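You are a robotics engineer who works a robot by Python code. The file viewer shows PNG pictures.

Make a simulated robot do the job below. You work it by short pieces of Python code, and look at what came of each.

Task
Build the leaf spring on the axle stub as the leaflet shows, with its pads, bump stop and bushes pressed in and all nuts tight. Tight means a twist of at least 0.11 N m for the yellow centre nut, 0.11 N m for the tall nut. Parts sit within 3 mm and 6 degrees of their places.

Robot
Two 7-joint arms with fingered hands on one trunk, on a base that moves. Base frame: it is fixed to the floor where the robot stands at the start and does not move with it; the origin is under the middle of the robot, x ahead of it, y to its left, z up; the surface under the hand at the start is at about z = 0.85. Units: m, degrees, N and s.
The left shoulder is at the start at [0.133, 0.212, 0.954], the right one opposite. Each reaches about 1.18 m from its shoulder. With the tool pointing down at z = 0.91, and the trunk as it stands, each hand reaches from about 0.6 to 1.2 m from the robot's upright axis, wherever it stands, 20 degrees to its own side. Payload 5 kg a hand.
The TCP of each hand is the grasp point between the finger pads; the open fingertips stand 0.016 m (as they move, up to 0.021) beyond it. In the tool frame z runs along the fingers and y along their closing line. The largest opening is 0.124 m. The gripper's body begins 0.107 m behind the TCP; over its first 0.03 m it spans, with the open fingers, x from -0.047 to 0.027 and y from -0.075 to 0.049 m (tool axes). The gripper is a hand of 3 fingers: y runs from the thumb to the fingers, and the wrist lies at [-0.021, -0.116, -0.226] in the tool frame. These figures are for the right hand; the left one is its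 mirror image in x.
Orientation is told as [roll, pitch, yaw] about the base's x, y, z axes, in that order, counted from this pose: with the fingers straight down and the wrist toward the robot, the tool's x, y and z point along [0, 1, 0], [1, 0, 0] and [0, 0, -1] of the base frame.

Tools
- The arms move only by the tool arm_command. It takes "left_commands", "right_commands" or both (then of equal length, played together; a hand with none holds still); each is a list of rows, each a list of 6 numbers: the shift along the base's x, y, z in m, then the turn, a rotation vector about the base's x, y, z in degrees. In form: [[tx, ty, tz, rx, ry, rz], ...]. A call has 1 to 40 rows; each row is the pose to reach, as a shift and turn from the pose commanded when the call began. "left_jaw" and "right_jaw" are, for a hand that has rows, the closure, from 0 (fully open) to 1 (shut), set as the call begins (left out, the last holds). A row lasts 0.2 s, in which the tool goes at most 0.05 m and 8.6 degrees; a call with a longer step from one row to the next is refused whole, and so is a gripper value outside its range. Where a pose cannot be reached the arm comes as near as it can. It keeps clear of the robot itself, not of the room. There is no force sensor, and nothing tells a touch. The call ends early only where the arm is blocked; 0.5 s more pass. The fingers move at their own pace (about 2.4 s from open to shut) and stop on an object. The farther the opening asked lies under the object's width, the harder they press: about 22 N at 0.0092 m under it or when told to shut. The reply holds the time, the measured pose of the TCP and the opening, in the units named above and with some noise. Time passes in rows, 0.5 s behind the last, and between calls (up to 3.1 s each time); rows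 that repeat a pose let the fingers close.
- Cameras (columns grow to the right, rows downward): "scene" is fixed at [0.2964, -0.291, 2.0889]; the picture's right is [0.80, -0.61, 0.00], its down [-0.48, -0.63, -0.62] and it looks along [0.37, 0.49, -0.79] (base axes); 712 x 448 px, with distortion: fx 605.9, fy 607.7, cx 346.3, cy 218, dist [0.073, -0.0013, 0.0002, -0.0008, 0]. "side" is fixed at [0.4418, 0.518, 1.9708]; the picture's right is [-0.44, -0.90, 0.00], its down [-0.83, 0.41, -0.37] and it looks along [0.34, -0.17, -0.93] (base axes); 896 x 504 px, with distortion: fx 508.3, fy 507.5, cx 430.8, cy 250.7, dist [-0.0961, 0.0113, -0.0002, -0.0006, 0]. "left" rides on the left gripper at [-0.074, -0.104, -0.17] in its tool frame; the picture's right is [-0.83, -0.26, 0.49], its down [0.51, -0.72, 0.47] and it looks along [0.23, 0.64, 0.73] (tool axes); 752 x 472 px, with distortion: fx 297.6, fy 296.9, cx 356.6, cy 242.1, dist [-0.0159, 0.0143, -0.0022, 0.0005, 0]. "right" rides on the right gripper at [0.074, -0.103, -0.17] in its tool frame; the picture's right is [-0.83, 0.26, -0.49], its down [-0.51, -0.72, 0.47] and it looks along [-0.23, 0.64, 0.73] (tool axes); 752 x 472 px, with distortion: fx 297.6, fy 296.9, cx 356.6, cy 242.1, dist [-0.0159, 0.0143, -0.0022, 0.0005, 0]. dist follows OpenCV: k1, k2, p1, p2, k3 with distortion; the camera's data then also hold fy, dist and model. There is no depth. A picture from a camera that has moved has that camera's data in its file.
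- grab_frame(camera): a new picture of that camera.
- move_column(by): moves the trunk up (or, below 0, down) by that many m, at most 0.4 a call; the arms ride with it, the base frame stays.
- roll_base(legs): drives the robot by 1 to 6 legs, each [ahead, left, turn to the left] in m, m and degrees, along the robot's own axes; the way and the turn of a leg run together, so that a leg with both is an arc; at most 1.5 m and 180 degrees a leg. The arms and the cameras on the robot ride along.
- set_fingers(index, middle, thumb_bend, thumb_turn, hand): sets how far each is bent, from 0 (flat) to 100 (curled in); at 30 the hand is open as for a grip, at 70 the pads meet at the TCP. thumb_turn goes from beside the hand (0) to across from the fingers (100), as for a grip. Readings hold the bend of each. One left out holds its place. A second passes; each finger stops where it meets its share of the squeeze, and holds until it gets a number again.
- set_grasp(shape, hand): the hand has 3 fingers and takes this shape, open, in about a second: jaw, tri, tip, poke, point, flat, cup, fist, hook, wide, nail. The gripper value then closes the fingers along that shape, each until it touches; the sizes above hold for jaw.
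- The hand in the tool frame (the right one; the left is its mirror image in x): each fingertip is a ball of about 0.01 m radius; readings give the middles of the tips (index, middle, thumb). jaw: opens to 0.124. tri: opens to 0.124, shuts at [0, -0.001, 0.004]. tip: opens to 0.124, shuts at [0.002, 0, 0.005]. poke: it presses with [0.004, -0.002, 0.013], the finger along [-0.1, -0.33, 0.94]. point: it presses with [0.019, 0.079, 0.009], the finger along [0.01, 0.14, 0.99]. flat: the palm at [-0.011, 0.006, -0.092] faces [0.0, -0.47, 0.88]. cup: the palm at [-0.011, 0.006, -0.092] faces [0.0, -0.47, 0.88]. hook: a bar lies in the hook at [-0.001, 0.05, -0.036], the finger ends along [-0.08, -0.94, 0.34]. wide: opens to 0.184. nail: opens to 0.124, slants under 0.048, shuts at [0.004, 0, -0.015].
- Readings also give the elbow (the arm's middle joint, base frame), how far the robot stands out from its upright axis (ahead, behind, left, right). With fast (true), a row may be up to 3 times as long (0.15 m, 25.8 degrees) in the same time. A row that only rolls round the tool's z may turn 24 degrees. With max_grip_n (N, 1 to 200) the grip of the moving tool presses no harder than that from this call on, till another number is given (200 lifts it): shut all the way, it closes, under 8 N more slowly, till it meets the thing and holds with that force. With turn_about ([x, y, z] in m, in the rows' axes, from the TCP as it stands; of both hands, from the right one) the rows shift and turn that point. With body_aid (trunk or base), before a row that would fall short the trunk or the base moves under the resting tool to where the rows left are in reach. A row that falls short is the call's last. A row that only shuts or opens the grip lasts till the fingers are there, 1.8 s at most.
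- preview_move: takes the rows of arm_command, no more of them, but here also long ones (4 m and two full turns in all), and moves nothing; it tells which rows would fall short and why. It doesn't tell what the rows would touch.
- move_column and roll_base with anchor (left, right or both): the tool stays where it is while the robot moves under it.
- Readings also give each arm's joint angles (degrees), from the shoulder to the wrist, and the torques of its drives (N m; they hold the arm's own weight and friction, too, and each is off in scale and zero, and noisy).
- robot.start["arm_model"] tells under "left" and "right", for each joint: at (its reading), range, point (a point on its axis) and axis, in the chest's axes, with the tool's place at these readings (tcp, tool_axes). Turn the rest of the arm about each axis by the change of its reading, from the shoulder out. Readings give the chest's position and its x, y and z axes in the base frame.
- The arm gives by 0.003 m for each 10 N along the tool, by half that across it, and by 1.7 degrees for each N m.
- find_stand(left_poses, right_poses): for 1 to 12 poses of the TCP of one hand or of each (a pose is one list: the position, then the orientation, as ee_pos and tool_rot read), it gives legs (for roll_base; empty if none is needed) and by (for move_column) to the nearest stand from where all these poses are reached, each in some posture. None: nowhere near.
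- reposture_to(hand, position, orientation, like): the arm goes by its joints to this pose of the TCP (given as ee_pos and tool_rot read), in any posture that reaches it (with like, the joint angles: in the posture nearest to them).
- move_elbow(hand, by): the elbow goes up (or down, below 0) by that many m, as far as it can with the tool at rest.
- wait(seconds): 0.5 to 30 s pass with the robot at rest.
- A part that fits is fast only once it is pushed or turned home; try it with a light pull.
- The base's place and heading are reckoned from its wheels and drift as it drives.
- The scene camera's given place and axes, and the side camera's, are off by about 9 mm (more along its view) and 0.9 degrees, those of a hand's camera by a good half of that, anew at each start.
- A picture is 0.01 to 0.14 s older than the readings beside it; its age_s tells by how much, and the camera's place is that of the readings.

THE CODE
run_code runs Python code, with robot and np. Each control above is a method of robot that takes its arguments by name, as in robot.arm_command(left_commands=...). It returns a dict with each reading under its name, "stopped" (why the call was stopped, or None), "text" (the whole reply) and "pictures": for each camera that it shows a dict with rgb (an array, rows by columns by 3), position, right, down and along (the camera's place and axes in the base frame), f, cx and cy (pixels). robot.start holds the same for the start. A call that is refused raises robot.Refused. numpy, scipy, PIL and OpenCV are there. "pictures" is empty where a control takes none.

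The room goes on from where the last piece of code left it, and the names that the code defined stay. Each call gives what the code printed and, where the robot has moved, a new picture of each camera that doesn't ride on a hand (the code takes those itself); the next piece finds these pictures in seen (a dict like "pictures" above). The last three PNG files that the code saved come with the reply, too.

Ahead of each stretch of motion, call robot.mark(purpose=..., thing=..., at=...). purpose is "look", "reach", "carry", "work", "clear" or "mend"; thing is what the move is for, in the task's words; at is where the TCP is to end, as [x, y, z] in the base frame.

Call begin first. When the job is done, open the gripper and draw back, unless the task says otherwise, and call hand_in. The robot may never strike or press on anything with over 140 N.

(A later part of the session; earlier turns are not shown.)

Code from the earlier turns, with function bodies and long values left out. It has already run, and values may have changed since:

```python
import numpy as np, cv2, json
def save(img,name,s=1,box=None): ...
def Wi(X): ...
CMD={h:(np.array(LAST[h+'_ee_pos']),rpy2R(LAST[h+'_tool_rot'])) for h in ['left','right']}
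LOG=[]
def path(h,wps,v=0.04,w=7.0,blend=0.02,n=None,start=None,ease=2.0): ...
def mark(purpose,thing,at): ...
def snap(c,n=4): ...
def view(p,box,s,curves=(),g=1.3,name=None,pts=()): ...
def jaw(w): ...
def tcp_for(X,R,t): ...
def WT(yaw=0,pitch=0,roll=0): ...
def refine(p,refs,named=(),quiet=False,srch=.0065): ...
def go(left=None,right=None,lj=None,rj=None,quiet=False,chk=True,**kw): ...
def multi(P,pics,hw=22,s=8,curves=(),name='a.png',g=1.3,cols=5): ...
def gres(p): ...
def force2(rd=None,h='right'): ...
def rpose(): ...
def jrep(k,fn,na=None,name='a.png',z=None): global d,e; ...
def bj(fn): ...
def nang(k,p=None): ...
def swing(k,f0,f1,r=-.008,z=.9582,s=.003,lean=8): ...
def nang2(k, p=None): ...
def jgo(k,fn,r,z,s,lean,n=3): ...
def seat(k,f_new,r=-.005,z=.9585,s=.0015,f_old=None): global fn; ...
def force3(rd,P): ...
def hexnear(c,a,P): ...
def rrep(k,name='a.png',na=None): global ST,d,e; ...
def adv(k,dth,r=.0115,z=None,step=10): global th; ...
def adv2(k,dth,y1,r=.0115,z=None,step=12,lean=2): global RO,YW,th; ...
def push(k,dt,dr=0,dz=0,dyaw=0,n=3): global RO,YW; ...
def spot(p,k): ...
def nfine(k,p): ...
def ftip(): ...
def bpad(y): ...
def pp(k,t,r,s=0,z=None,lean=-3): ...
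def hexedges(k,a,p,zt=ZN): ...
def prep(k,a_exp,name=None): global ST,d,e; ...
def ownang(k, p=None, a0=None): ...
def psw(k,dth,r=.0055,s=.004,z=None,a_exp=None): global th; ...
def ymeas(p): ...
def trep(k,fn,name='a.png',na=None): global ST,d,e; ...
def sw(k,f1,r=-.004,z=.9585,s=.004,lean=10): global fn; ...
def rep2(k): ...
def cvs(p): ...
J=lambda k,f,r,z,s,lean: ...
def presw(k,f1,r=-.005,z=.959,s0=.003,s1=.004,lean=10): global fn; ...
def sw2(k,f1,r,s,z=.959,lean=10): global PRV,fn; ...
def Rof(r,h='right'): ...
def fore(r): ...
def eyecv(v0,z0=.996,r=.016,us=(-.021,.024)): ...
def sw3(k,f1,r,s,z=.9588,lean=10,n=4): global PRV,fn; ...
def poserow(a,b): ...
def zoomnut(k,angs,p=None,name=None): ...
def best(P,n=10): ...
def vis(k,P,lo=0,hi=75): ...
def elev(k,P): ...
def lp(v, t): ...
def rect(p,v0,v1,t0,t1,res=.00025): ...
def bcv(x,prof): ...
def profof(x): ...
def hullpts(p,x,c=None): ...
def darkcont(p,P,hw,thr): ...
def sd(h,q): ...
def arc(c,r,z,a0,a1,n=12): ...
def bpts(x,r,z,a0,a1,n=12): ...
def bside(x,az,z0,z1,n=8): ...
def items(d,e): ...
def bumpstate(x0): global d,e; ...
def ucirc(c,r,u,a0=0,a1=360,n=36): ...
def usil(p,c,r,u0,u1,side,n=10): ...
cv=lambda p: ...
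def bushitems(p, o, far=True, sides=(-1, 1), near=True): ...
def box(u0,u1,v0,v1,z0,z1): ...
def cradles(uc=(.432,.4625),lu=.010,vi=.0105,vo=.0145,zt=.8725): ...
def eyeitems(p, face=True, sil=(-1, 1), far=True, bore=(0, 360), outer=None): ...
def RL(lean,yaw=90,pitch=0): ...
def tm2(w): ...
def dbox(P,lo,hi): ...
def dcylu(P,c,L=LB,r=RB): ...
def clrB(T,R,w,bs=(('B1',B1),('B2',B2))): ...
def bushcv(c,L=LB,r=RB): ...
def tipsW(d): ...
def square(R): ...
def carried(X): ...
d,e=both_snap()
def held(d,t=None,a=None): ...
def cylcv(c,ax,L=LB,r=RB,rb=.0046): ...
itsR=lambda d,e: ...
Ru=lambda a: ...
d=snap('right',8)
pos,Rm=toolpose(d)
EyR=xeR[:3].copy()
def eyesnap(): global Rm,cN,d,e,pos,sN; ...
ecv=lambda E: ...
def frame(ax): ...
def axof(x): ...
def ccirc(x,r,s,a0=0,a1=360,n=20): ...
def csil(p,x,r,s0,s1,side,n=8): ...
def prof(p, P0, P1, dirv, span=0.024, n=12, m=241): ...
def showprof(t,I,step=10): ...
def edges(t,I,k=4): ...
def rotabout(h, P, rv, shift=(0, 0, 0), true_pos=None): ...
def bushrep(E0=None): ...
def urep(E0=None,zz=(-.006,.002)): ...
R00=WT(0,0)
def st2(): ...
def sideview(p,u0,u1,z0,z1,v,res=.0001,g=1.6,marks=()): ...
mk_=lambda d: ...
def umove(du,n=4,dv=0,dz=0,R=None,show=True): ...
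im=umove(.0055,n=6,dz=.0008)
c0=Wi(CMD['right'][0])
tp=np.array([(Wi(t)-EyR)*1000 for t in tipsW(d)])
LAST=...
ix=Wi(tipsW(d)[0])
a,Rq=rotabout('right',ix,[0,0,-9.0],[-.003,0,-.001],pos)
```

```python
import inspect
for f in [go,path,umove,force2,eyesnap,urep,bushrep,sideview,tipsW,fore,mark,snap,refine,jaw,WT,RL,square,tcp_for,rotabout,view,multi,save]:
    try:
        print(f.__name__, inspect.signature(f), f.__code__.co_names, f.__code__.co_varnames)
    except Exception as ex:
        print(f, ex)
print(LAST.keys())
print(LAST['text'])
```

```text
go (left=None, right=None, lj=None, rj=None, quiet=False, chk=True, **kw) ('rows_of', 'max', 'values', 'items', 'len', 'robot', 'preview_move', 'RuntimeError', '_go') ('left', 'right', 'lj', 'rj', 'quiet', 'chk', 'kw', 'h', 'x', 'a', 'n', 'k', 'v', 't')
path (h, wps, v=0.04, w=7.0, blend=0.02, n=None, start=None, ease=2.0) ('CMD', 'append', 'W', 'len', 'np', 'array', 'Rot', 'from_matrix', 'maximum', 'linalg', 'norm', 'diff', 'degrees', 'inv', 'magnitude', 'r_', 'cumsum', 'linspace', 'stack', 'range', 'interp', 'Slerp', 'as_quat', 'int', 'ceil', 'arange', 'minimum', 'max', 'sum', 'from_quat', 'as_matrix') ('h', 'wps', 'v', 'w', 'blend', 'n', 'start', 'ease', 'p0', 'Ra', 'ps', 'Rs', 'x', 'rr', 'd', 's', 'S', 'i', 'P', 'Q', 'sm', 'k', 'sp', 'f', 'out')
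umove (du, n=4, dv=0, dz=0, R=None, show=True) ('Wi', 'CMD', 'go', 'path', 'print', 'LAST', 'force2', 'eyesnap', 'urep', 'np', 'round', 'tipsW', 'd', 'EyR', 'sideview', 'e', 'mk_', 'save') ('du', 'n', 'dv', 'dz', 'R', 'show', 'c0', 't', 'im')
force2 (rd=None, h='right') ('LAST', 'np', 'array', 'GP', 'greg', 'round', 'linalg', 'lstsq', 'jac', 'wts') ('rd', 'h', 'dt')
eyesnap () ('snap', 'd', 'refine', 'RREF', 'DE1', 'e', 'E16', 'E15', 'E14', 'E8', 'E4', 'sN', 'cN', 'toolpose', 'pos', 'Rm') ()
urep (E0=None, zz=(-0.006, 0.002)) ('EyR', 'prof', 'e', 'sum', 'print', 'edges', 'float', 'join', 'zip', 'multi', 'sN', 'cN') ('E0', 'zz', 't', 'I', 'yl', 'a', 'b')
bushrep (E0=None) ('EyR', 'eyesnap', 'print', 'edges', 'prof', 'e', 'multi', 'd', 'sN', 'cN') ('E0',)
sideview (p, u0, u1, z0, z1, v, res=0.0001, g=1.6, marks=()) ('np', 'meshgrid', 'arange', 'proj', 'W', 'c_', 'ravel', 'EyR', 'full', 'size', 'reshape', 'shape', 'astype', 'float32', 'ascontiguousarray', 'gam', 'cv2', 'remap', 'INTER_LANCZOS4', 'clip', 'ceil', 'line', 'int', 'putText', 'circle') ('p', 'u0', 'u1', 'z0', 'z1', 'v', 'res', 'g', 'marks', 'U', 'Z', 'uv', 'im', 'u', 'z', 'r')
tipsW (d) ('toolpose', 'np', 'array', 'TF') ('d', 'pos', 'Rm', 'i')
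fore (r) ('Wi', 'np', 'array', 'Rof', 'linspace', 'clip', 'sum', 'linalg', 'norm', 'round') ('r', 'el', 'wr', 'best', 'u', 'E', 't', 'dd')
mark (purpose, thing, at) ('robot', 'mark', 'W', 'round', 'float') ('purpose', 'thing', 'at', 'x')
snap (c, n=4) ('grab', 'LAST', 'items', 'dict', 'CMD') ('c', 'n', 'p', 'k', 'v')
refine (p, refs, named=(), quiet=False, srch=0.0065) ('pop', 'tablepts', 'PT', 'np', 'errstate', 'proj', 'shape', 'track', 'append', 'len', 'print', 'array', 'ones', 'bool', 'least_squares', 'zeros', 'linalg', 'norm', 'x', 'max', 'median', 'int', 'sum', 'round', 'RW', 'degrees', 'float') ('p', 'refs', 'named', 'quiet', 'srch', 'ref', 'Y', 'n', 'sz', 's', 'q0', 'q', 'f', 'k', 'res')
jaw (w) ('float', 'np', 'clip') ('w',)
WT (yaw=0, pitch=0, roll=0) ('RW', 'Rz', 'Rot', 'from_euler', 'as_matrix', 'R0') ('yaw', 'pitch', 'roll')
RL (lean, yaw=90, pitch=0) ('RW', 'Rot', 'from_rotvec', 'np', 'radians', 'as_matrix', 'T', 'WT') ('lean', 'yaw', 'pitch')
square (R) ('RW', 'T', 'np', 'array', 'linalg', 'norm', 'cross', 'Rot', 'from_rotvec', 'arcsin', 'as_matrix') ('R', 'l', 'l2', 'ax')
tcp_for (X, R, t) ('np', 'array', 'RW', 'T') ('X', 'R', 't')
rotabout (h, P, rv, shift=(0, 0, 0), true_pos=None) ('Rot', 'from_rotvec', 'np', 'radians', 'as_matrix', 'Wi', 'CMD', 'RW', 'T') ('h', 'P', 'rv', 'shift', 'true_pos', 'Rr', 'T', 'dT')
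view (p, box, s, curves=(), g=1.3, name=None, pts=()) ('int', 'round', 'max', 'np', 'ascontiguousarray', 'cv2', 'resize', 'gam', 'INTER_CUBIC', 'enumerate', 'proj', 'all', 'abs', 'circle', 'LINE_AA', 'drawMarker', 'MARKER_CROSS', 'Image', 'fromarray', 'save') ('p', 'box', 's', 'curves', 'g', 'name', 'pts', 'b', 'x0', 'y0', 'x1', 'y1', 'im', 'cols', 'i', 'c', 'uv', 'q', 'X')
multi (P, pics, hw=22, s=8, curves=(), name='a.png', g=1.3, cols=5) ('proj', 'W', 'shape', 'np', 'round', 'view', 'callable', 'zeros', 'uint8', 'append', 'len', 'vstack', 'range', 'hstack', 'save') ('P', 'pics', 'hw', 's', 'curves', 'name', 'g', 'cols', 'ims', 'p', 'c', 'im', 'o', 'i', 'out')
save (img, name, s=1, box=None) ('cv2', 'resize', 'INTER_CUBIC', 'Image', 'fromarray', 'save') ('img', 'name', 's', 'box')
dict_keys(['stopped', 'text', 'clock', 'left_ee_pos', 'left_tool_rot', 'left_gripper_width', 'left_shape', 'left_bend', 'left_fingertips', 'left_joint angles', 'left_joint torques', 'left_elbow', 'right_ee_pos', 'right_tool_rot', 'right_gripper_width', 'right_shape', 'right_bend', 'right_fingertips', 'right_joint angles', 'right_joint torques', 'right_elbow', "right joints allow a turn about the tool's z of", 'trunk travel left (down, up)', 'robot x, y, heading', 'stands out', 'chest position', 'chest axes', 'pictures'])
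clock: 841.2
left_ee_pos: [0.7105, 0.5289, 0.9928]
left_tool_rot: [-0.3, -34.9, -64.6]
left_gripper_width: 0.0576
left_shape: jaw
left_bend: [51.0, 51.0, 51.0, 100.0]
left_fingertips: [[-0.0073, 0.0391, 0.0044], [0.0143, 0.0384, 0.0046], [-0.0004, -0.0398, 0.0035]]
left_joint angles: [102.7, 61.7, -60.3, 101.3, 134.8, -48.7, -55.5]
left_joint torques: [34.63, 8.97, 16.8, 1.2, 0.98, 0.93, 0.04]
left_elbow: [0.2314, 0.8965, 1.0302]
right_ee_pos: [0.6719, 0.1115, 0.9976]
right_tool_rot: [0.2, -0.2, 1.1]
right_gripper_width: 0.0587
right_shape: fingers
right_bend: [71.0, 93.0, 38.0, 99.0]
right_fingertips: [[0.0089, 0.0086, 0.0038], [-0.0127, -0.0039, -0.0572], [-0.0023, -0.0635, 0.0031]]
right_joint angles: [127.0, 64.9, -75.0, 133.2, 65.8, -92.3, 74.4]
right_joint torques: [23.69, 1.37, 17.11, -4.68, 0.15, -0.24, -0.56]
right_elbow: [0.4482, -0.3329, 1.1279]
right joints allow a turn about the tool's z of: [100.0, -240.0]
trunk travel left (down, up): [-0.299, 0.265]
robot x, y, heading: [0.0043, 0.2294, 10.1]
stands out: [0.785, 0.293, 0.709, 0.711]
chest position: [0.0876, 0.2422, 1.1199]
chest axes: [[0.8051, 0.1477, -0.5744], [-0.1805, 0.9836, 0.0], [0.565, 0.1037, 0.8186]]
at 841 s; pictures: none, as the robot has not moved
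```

```python
eyesnap()
urep()
print(np.round(tipsW(d)-EyR,1))
print(force2())
im=sideview(e,-45,70,-30,40,0,marks=mk_(d)); save(im,'s.png')
save(d['rgb'],'d.png'); 
print(CMD, Wi(CMD['right'][0]))
```

```text
right refined n 122 / 123 dp [-0.4 -1.   1.1] [0.08 0.04 0.18] med res 0.12
u edges [(-38.4, 11.1), (-17.2, 14.2), (-12.0, 10.5), (1.0, 7.1), (56.2, 3.3), (58.0, 3.4), (58.6, 3.3)]
yellow -12:0.35 -10:0.79 -8:0.90 -6:0.88 -4:0.87 -2:0.82 0:0.65 2:0.54 58:0.27 60:0.31
[[0.7 0.4 0. ]
 [0.6 0.4 0. ]]
[-6.2  0.8 -0.4]
Traceback (most recent call last):
  File "code529", line 5, in <module>
    im=sideview(e,-45,70,-30,40,0,marks=mk_(d)); save(im,'s.png')
  File "code521", line 2, in sideview
    U,Z=np.meshgrid(np.arange(u1,u0,-res),np.arange(z1,z0,-res));uv=proj(p,W(np.c_[U.ravel()+EyR[0],np.full(U.size,v),Z.ravel()+EyR[2]])).reshape(U.shape+(2,)).astype(np.float32)
        ~~~~~~~~~~~^^^^^^^^^^^^^^^^^^^^^^^^^^^^^^^^^^^^^^^^^^^^^
numpy._core._exceptions._ArrayMemoryError: Unable to allocate 5.86 TiB for an array with shape (700000, 1150000) and data type float64
at 841 s; pictures: b.png
```

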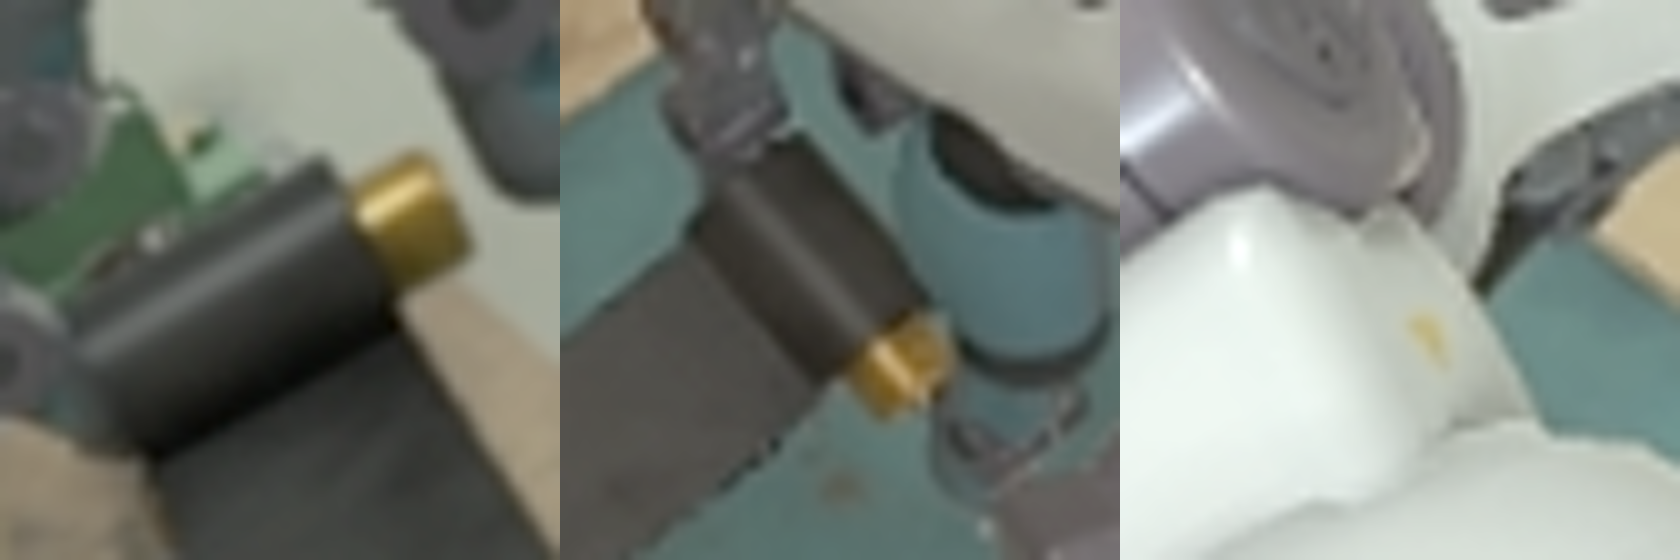

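```python
print(EyR, np.round((tipsW(d)-EyR)*1000,1))
im=sideview(e,-.045,.070,-.030,.040,EyR[1],marks=mk_(d)); save(im,'s.png')
save(d['rgb'],'d.png'); 
print(CMD, Wi(CMD['right'][0]))
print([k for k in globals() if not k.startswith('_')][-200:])
```

```text
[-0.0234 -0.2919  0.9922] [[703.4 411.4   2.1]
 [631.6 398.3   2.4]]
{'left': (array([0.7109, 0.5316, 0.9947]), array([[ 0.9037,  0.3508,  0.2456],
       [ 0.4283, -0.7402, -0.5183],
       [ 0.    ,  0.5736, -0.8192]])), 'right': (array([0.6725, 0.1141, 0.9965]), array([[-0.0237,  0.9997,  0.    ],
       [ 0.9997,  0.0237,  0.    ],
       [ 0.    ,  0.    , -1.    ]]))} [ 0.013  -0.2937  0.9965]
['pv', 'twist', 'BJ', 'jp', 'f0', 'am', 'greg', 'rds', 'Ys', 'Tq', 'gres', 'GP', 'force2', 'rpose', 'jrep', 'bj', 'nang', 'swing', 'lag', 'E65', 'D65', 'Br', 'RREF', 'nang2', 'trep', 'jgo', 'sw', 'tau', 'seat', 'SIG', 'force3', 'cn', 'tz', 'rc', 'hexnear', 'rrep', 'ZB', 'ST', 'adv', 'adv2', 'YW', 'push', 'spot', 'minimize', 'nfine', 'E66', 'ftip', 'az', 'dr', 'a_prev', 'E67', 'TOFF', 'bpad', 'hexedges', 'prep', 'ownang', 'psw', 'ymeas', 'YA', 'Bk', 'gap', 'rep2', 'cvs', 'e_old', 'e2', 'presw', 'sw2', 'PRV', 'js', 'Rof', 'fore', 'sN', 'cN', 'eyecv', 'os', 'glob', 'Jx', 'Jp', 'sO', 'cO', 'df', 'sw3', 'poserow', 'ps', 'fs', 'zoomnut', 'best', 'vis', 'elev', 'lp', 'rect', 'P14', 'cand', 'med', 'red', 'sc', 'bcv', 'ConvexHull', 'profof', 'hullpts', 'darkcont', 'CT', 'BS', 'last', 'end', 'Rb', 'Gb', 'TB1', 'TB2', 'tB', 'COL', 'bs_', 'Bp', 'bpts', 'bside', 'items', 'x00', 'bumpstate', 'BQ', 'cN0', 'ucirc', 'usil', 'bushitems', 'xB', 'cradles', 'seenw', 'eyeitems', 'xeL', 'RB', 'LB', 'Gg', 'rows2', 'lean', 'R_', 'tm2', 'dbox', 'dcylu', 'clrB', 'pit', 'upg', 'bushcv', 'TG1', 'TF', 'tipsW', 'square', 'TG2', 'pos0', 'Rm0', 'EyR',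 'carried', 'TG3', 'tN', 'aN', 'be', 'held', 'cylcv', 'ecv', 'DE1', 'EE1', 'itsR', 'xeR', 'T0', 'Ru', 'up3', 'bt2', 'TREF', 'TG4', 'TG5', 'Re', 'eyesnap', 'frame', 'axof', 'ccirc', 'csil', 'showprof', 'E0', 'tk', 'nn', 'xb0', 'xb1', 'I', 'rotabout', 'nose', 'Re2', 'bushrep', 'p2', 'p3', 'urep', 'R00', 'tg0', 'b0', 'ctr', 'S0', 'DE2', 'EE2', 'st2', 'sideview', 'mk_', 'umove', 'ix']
at 841 s; pictures: s.png, d.png
```

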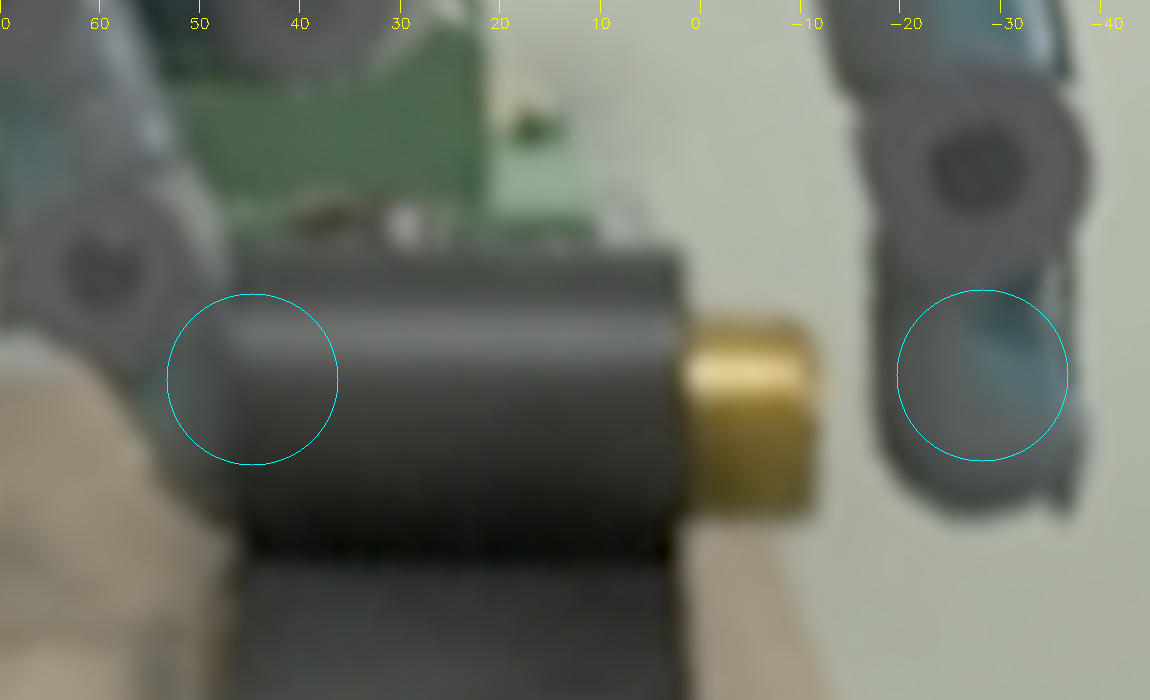

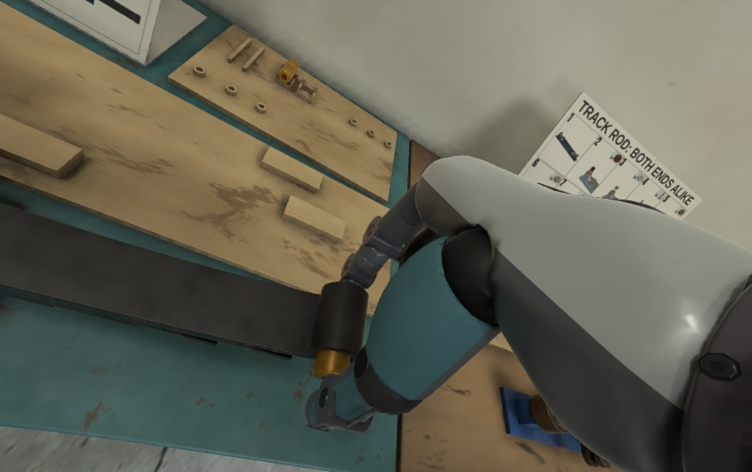

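```python
mark('work','right bush',(0.022,-0.2937,0.9965))
LAST=robot.set_fingers(thumb_bend=44,hand='right')
print(LAST['right_bend'],LAST['right_fingertips'],force2())
eyesnap(); urep()
print(np.round((Wi(tipsW(d))-EyR)*1000,1))
im=sideview(e,-.045,.070,-.030,.040,EyR[1],marks=mk_(d)); save(im,'s.png')
```

```text
[70.0, 93.0, 44.0, 99.0] [[0.0095, 0.0102, 0.0043], [-0.0127, -0.0039, -0.0572], [0.0001, -0.0573, 0.004]] [-2.8 -0.2 -2.7]
right refined n 120 / 121 dp [-0.2 -0.1  1.1] [-0.06 -0.13  0.08] med res 0.1
u edges [(-32.6, 12.4), (-15.2, 2.6), (-14.8, 2.6), (-12.4, 7.2), (0.6, 5.6), (55.8, 3.0), (57.6, 3.5)]
yellow -14:0.31 -12:0.62 -10:0.81 -8:0.96 -6:0.94 -4:0.94 -2:0.88 0:0.71 2:0.53 58:0.26 60:0.30
[[ 45.5   2.6   1.6]
 [-22.6   3.8   1.6]]
at 842 s; pictures: scene, side, b.png, s.png
```

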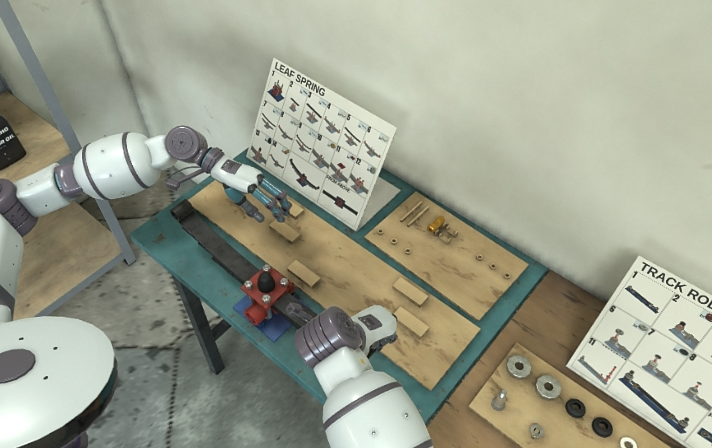

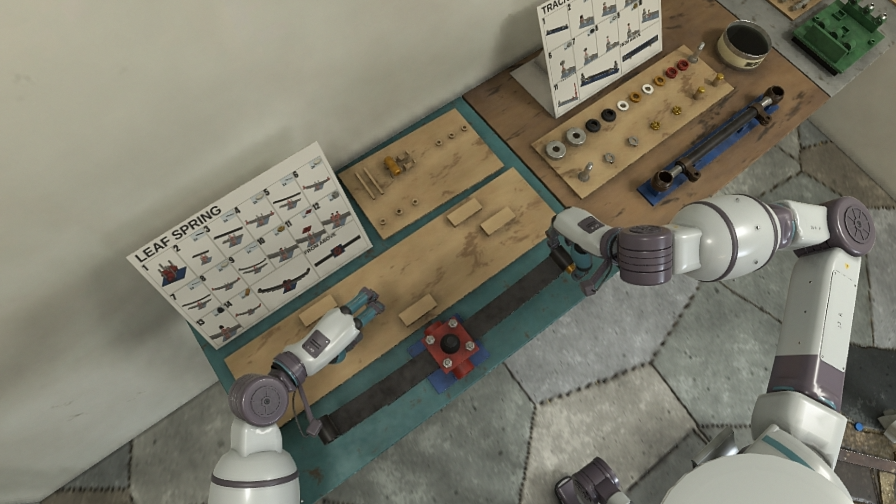

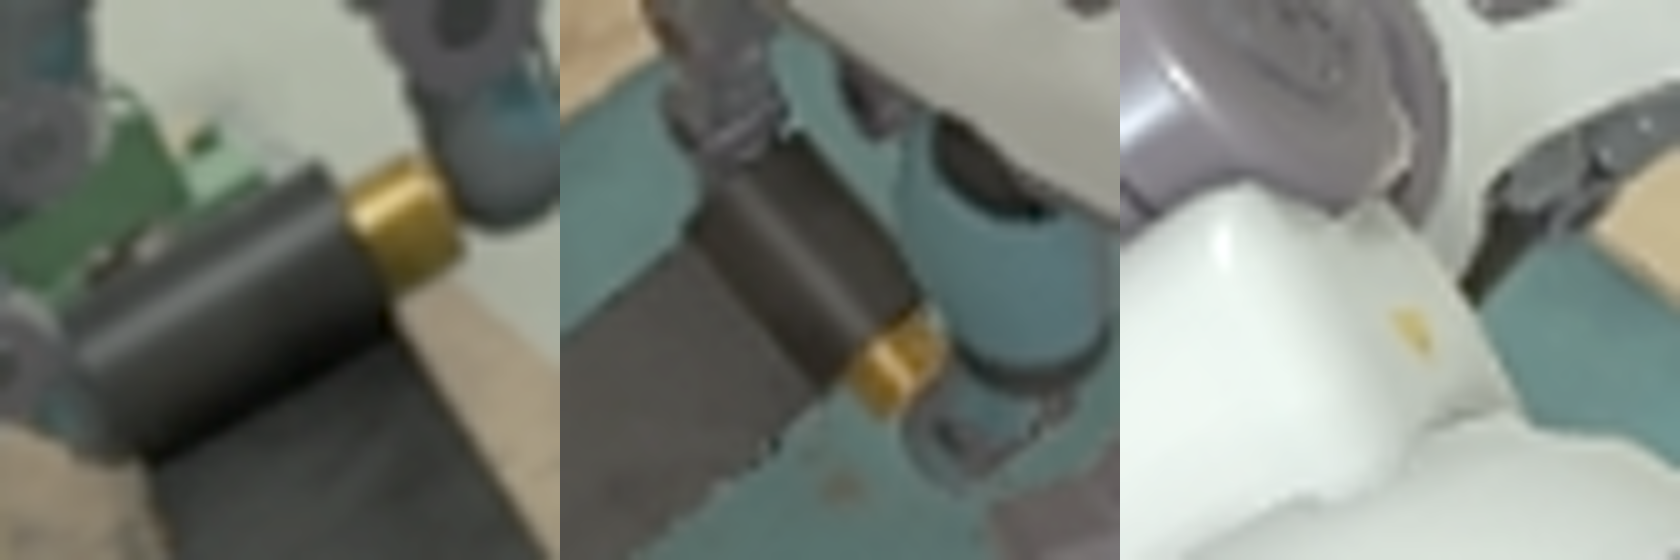

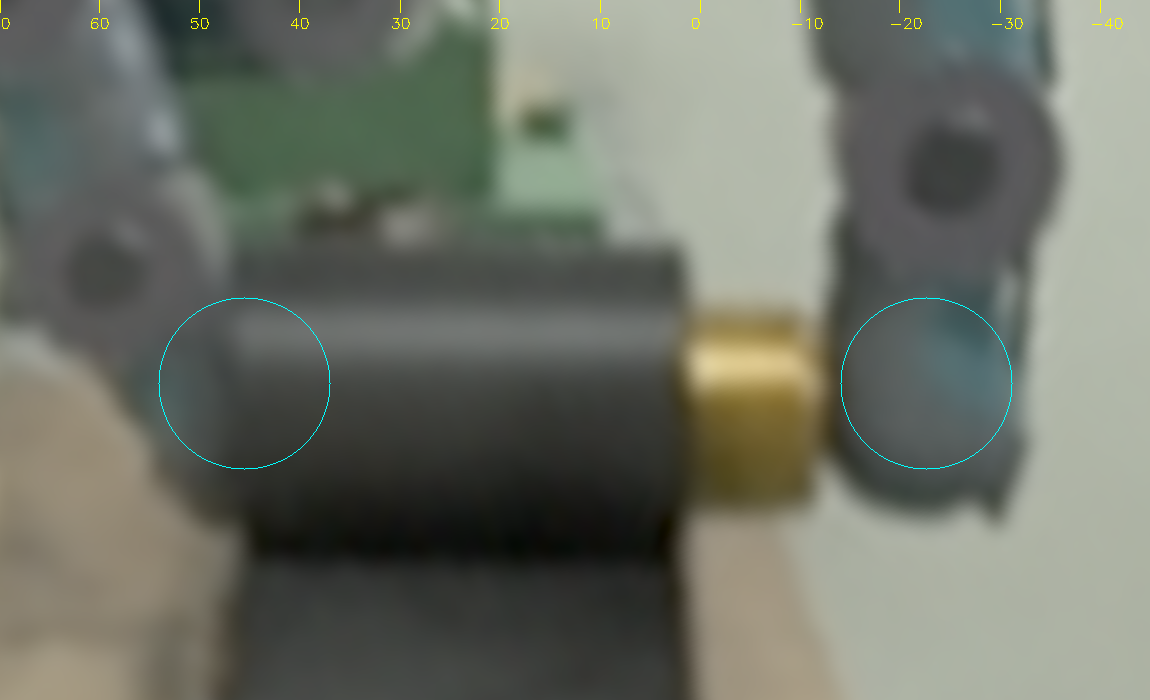

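```python
umove(0.005,n=4)
print(LAST['right_bend'])
```

```text
t 843.4 None F [-0.5 -0.4  0.1] [[0.0097, 0.0093, 0.0045], [-0.0127, -0.0039, -0.0572], [-0.0008, -0.0539, 0.0041]]
right refined n 119 / 120 dp [-0.5 -1.2  0.7] [0.04 0.09 0.25] med res 0.11
u edges [(-26.0, 10.6), (-25.6, 10.2), (-10.2, 2.4), (-7.6, 6.9), (-5.4, 2.3), (1.6, 5.1), (58.8, 2.5)]
yellow -8:0.57 -6:0.71 -4:0.92 -2:0.94 0:0.78 2:0.60
[[ 48.8   3.    1.4]
 [-15.3   2.3   1.6]]
[70.0, 93.0, 43.0, 100.0]
at 843 s; pictures: scene, side, b.png
```

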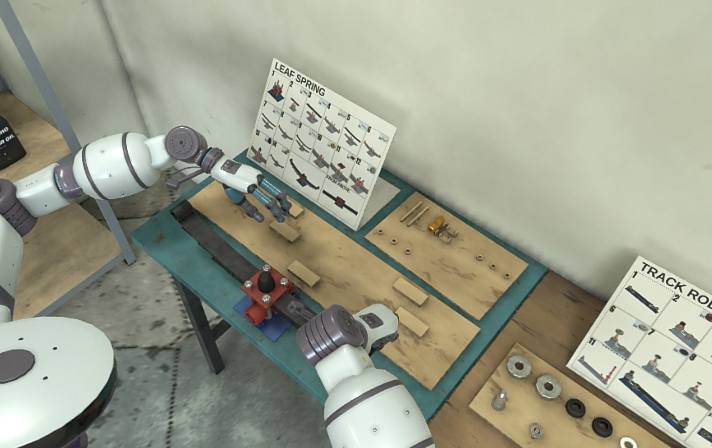

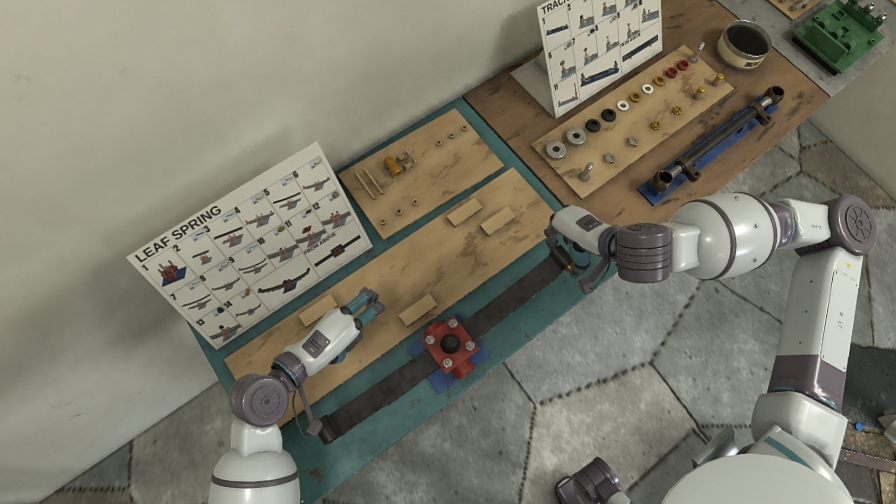

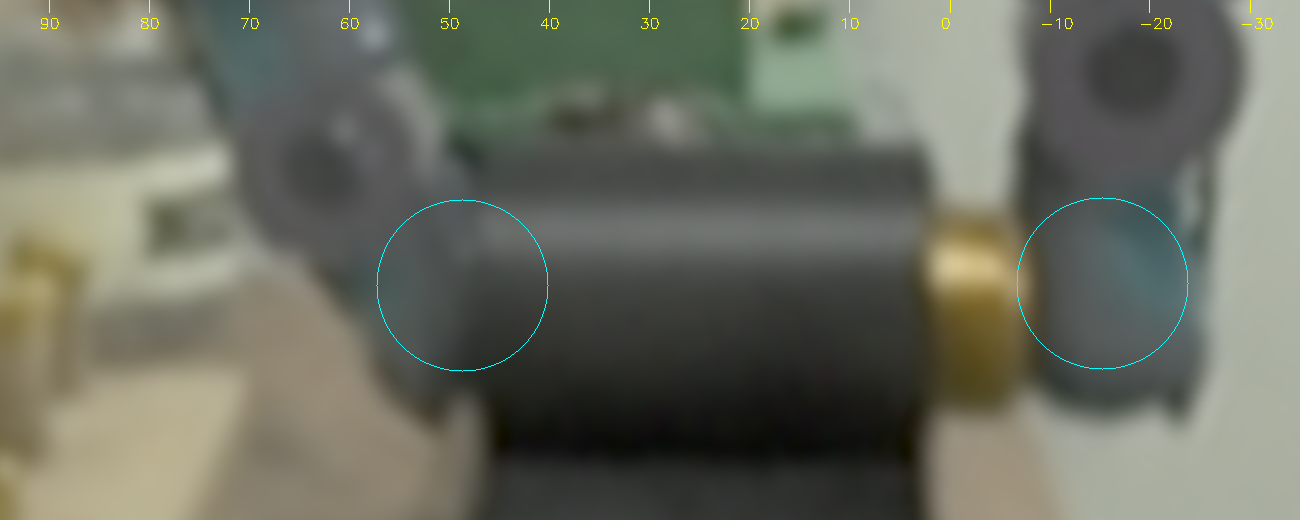

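```python
umove(0.003,n=4)
print(LAST['right_bend'])
```

```text
t 844.7 None F [ 0.5 -1.4 -0. ] [[0.0099, 0.01, 0.0044], [-0.0127, -0.0039, -0.0572], [-0.0008, -0.0539, 0.0041]]
right refined n 118 / 119 dp [-0.4 -0.6  1. ] [0.06 0.03 0.22] med res 0.1
u edges [(-22.4, 11.6), (-7.0, 2.3), (-4.4, 6.6), (-1.8, 3.1), (2.0, 4.3), (48.6, 1.0), (53.2, 1.5)]
yellow -6:0.26 -4:0.58 -2:0.77 0:0.85 2:0.62 4:0.27
[[ 52.5   2.4   2. ]
 [-12.2   1.6   2.1]]
[70.0, 93.0, 43.0, 100.0]
at 845 s; pictures: scene, side, b.png
```

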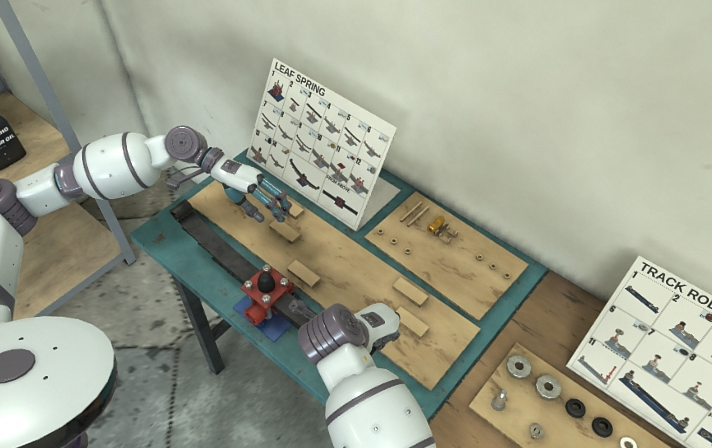

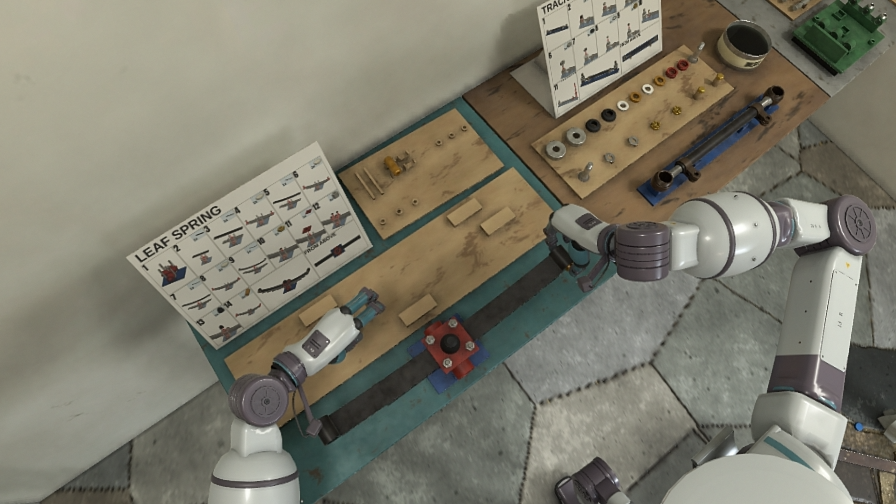

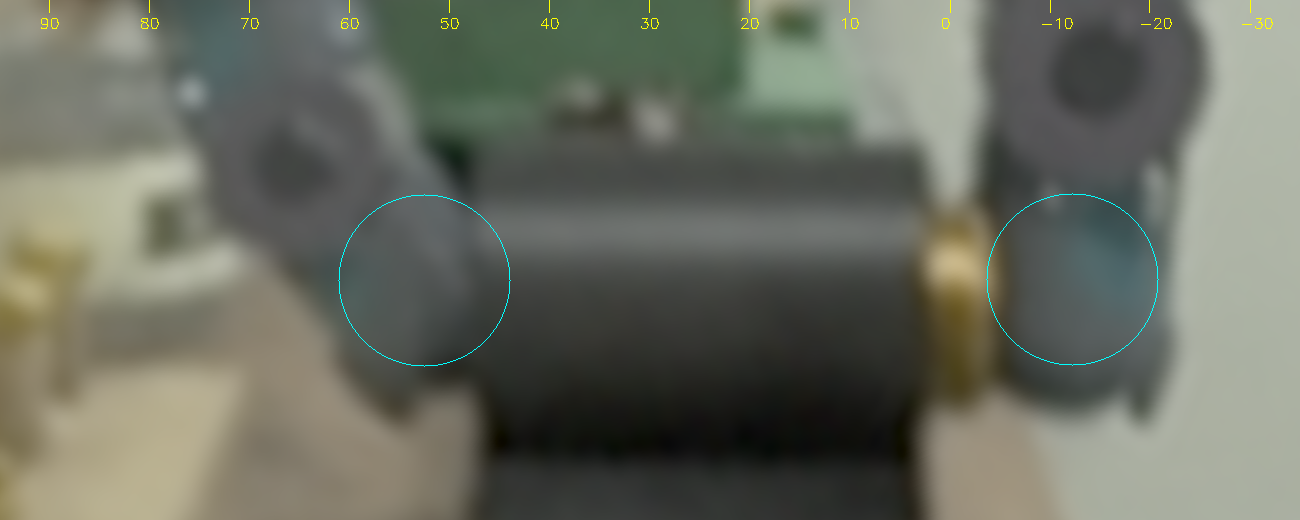

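```python
umove(0.002,n=3)
print(LAST['right_bend'])
```

```text
t 845.9 None F [ 1.4 -1.2 -2.2] [[0.0099, 0.0094, 0.0042], [-0.0127, -0.0039, -0.0572], [-0.0023, -0.0539, 0.0043]]
right refined n 118 / 119 dp [-0.7 -0.7  0.4] [ 0.03 -0.01  0.18] med res 0.1
u edges [(-19.8, 11.3), (-4.8, 2.2), (-2.2, 5.5), (0.0, 3.3), (2.4, 3.7), (48.8, 1.7), (53.6, 1.4)]
yellow -2:0.53 0:0.68 2:0.63 4:0.31
[[ 54.4   2.8   1.6]
 [-10.    0.5   1.3]]
[70.0, 93.0, 43.0, 100.0]
at 846 s; pictures: scene, side, b.png
```

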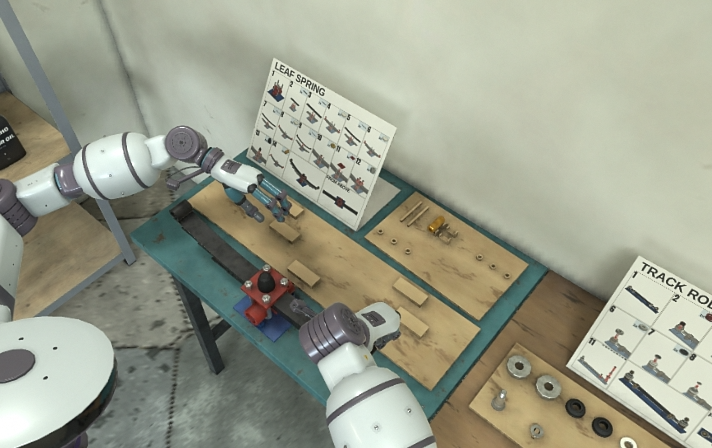

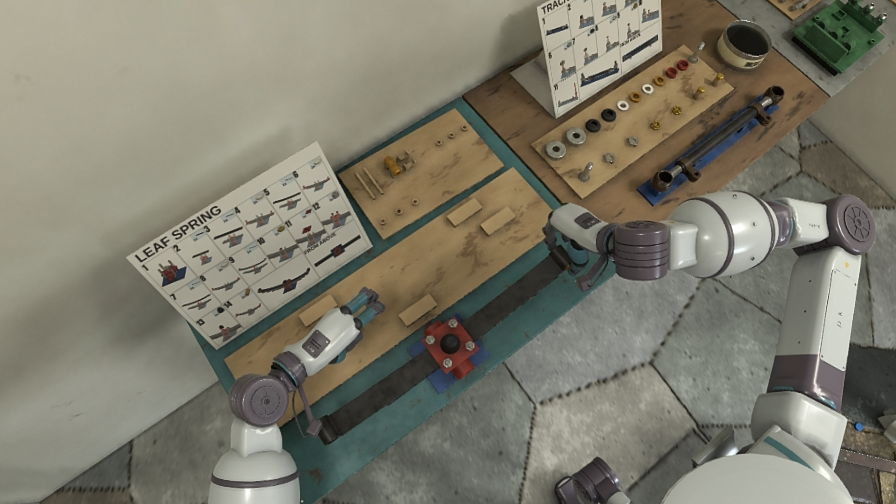

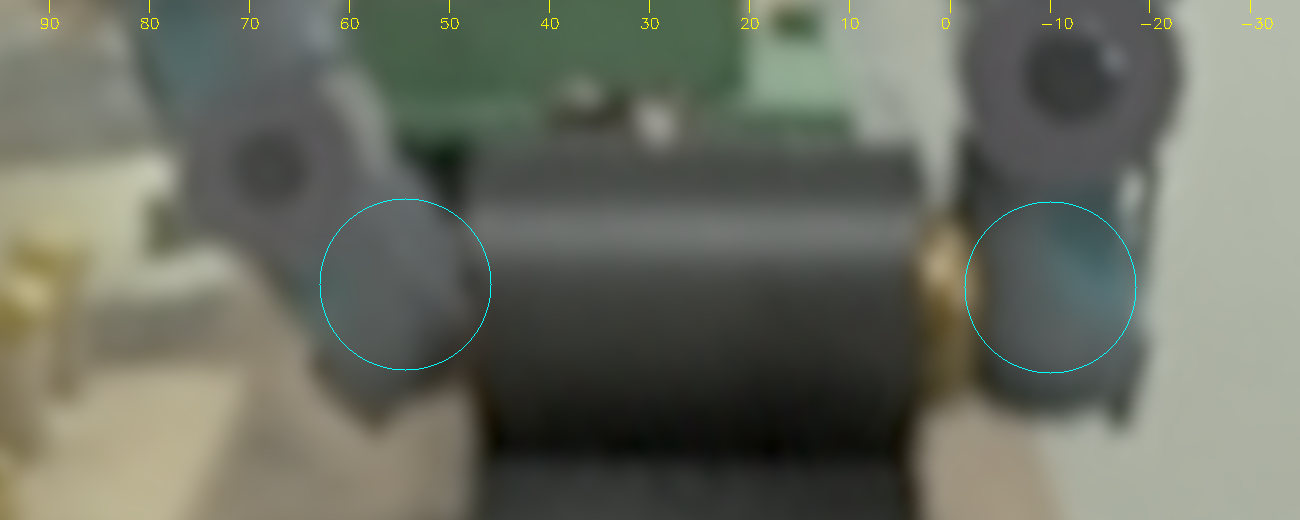

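```python
umove(0.002,n=3)
print(LAST['right_bend'])
```

```text
t 846.5 None F [ 1.3 -0.9 -2.3] [[0.0099, 0.0094, 0.0042], [-0.0127, -0.0039, -0.0572], [-0.0023, -0.0539, 0.0043]]
right refined n 117 / 118 dp [-0.6 -0.4  0.9] [ 0.04 -0.02  0.2 ] med res 0.09
u edges [(-18.6, 11.0), (-3.6, 2.0), (-0.8, 4.1), (2.0, 3.9), (48.2, 3.2), (51.2, 1.5), (53.6, 0.9)]
yellow -2:0.29 0:0.48 2:0.54 4:0.28 48:0.38 50:0.31
[[55.8  2.8  1.4]
 [-8.7  0.5  1.2]]
[70.0, 93.0, 43.0, 100.0]
at 847 s; pictures: scene, side, b.png
```

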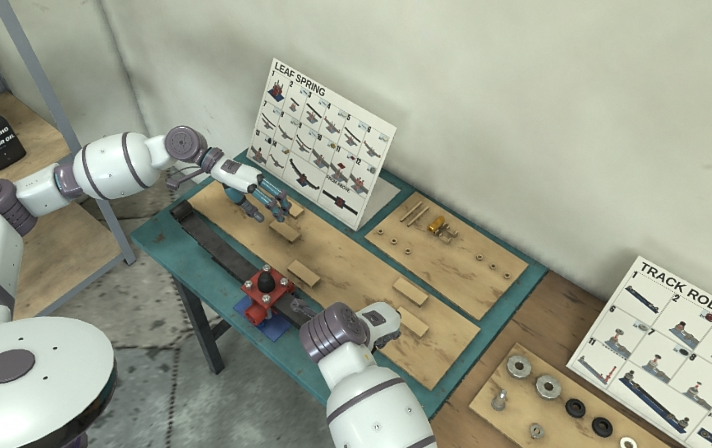

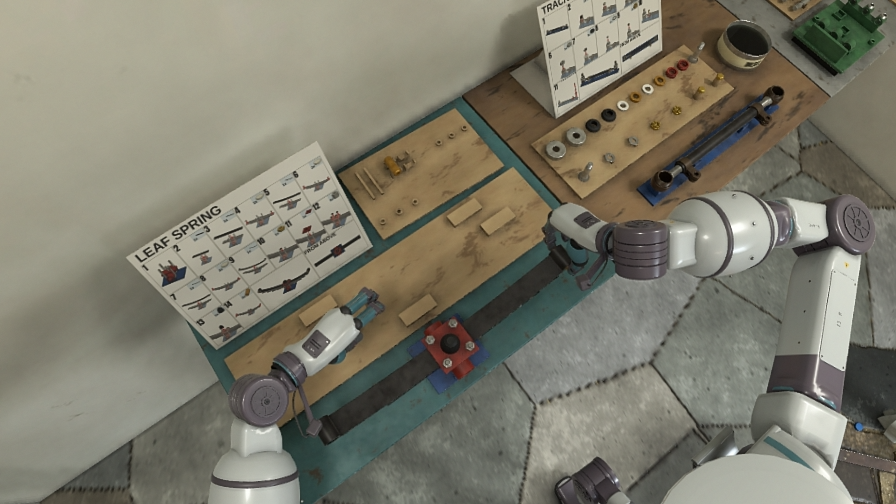

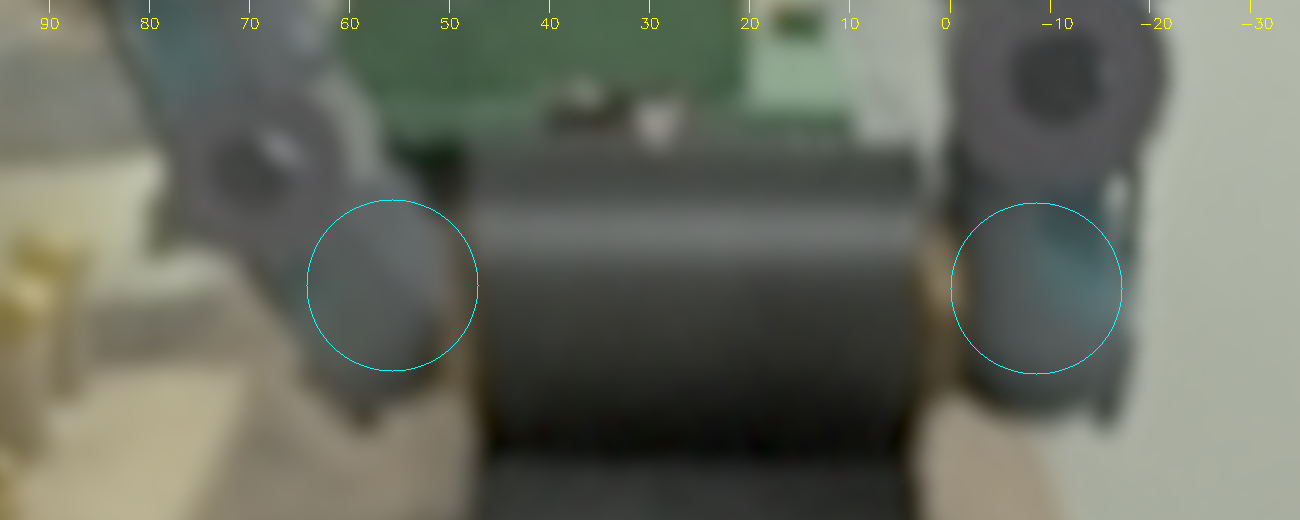

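```python
print(type(LOG), len(LOG), type(LOG[-1]))
x=LOG[-1]
print(x.keys() if isinstance(x,dict) else [type(y) for y in x])
for r in LOG[-40:]:
    rd=r if isinstance(r,dict) else [y for y in r if isinstance(y,dict)][0]
    try:
        print(rd['clock'], np.round((Wi(np.array(rd['right_ee_pos']))-EyR)*1000,1), rd['right_tool_rot'], rd['right_shape'], rd['right_gripper_width'], force2(rd))
    except Exception as ex: print(ex)
```

```text
<class 'list'> 403 <class 'tuple'>
[<class 'dict'>, <class 'dict'>]
'clock'
'clock'
'clock'
'clock'
'clock'
'clock'
'clock'
'clock'
'clock'
'clock'
'clock'
'clock'
'clock'
'clock'
'clock'
'clock'
'clock'
'clock'
'clock'
'clock'
'clock'
'clock'
'clock'
'clock'
'clock'
'clock'
'clock'
'clock'
'clock'
'clock'
'clock'
'clock'
'clock'
'clock'
'clock'
'clock'
'clock'
'clock'
'clock'
'clock'
at 847 s; pictures: none, as the robot has not moved
```

```python
print(LOG[-1][0].keys())
for c,rd in LOG[-32:]:
    try:
        cc=c['right'][0] if 'right' in c else None
        print(rd['clock'], 'cmd',np.round((Wi(cc)-EyR)*1000,1), 'act',np.round((Wi(np.array(rd['right_ee_pos']))-EyR)*1000,1), rd['right_tool_rot'], rd['right_shape'], rd['right_gripper_width'], force2(rd))
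    except Exception as ex: print(repr(ex))
```

```text
dict_keys(['left', 'right'])
782.2 cmd [ 24.7 293.7 -27.5] act [ 22.9 291.7 -17.2] [0.2, -0.6, 10.3] jaw 0.0278 [  1.9   0.3 -23.6]
783.6 cmd [ 24.7 293.7 -11.2] act [ 21.9 289.9 -15.8] [0.0, 0.0, 10.3] jaw 0.0276 [ 0.6 -0.4  8.5]
785.2 cmd [ 34.7 288.7  40.8] act [ 34.5 284.6  39. ] [0.1, 0.0, 10.3] jaw 0.0487 [ 0.1  0.2 -0.1]
793.3 cmd [470.3  84.8 -80.1] act [466.3  85.  -77. ] [-30.5, -10.5, 106.2] tip 0.0229 [0.7 0.2 0.1]
794.7 cmd [ 470.1   84.1 -105.2] act [ 467.3   81.1 -104.1] [-30.6, -10.4, 106.1] tip 0.0236 [ 0.7 -0.5 -0.2]
795.5 cmd [ 468.6   89.2 -103.2] act [ 465.7   87.5 -101.5] [-29.6, -10.4, 97.9] tip 0.0218 [ 0.5 -0.1  0.3]
796.9 cmd [ 468.6   89.2 -103.2] act [ 465.8   87.1 -101.5] [-29.7, -10.5, 98.0] tip 0.0143 [ 0.1 -0.3 -0.6]
798.1 cmd [468.6  88.2 -89.2] act [466.5  86.  -90.4] [-29.6, -10.5, 98.0] tip 0.013 [0.3 0.1 2. ]
802.4 cmd [-39.2   4.6  56.2] act [-41.3   1.4  56.7] [-29.7, -10.5, 98.0] tip 0.0031 [ 0.7 -0.3 -0.1]
806.8 cmd [472.   85.8 -96.5] act [467.7  80.8 -96.2] [-29.1, -17.5, 98.0] tip 0.0205 [ 0.4 -0.4  0.7]
808.0 cmd [ 472.    90.4 -106.1] act [ 469.1   85.8 -104.1] [-29.1, -17.5, 98.0] tip 0.0205 [ 0.5 -0.3  0.6]
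808.6 cmd [ 471.7   91.  -108.5] act [ 467.1   86.8 -106.7] [-29.1, -17.5, 97.9] tip 0.0209 [ 0.4  0.6 -0.4]
809.9 cmd [ 471.7   91.  -108.5] act [ 467.4   87.3 -108.4] [-29.1, -17.5, 97.9] tip 0.0178 [1.2 0.9 1.1]
815.0 cmd [-29.    5.5   5.4] act [-30.1   1.    6.1] [-29.1, -17.6, 97.3] tip 0.0158 [ 0.2 -0.1  1.4]
816.7 cmd [-16.1   6.4   7.6] act [-19.1   3.1   8.7] [-25.9, -17.4, 96.1] tip 0.0161 [ 0.9 -1.1  2.5]
817.9 cmd [-5.6  6.4  6.4] act [-9.3  3.   6.7] [-25.9, -17.4, 96.1] tip 0.016 [ 0.5 -0.4  1.9]
820.6 cmd [-48.6   6.4   5.4] act [-49.    3.7   6.4] [-25.9, -17.4, 96.0] tip 0.0327 [-0.8 -1.6  1.7]
823.7 cmd [-14.1   7.4   5.4] act [-15.8   5.5   6.4] [-25.9, -17.4, 96.0] tip 0.0 [0.6 0.6 1.1]
825.0 cmd [-7.6  6.9  4.9] act [-9.7  2.9  6.2] [-25.9, -17.4, 96.0] tip 0.0 [ 0.8  0.9 -0.1]
828.4 cmd [31.5  4.   6.5] act [29.   0.4  7.2] [0.0, -0.1, 10.3] tip 0.0724 [ 0.1  0.2 -0.4]
829.3 cmd [34.5  5.8  4.2] act [31.9  2.2  5.3] [0.0, -0.1, 10.4] tip 0.062 [ 0.4  0.2 -0.1]
830.8 cmd [34.5  5.8  4.2] act [31.9  1.7  5.6] [0.0, -0.1, 10.3] tip 0.0438 [-0.6  1.3 -0.3]
831.9 cmd [29.7  5.8  4.2] act [29.1  3.1  6.3] [0.0, -0.2, 10.3] tip 0.0421 [-1.2  0.1 -2.2]
832.8 cmd [25.7  5.8  3.4] act [23.6  3.7  5.6] [-0.1, -0.4, 10.4] tip 0.0433 [-1.1  0.4 -3.3]
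834.1 cmd [31.2  5.8  4.2] act [27.6  2.8  5.9] [0.0, -0.1, 10.4] tip 0.0433 [-0.  -0.4 -0.2]
836.5 cmd [40.7  4.6  5. ] act [37.7  2.8  6.3] [0.0, 0.0, 10.4] tip 0.0794 [-0.1 -0.2 -0.1]
838.7 cmd [40.7 -3.6  5.3] act [38.1 -6.7  7.2] [0.0, -0.1, 10.4] fingers 0.0737 [-0.3 -0.2 -0.1]
841.2 cmd [36.4 -1.8  4.3] act [35.3 -4.3  5.4] [0.2, -0.2, 1.1] fingers 0.0587 [-6.2  0.8 -0.4]
843.4 cmd [41.4 -1.8  4.3] act [37.9 -3.1  5.6] [0.1, -0.2, 1.3] fingers 0.0498 [-0.5 -0.4  0.1]
844.7 cmd [44.4 -1.8  4.3] act [42.  -4.9  5. ] [0.1, -0.2, 1.3] fingers 0.0493 [ 0.5 -1.4 -0. ]
845.9 cmd [46.4 -1.8  4.3] act [44.5 -4.8  4.3] [0.1, -0.2, 1.3] fingers 0.0493 [ 1.4 -1.2 -2.2]
846.5 cmd [48.4 -1.8  4.3] act [44.4 -4.7  4.4] [0.1, -0.2, 1.3] fingers 0.0493 [ 1.3 -0.9 -2.3]
at 847 s; pictures: none, as the robot has not moved
```

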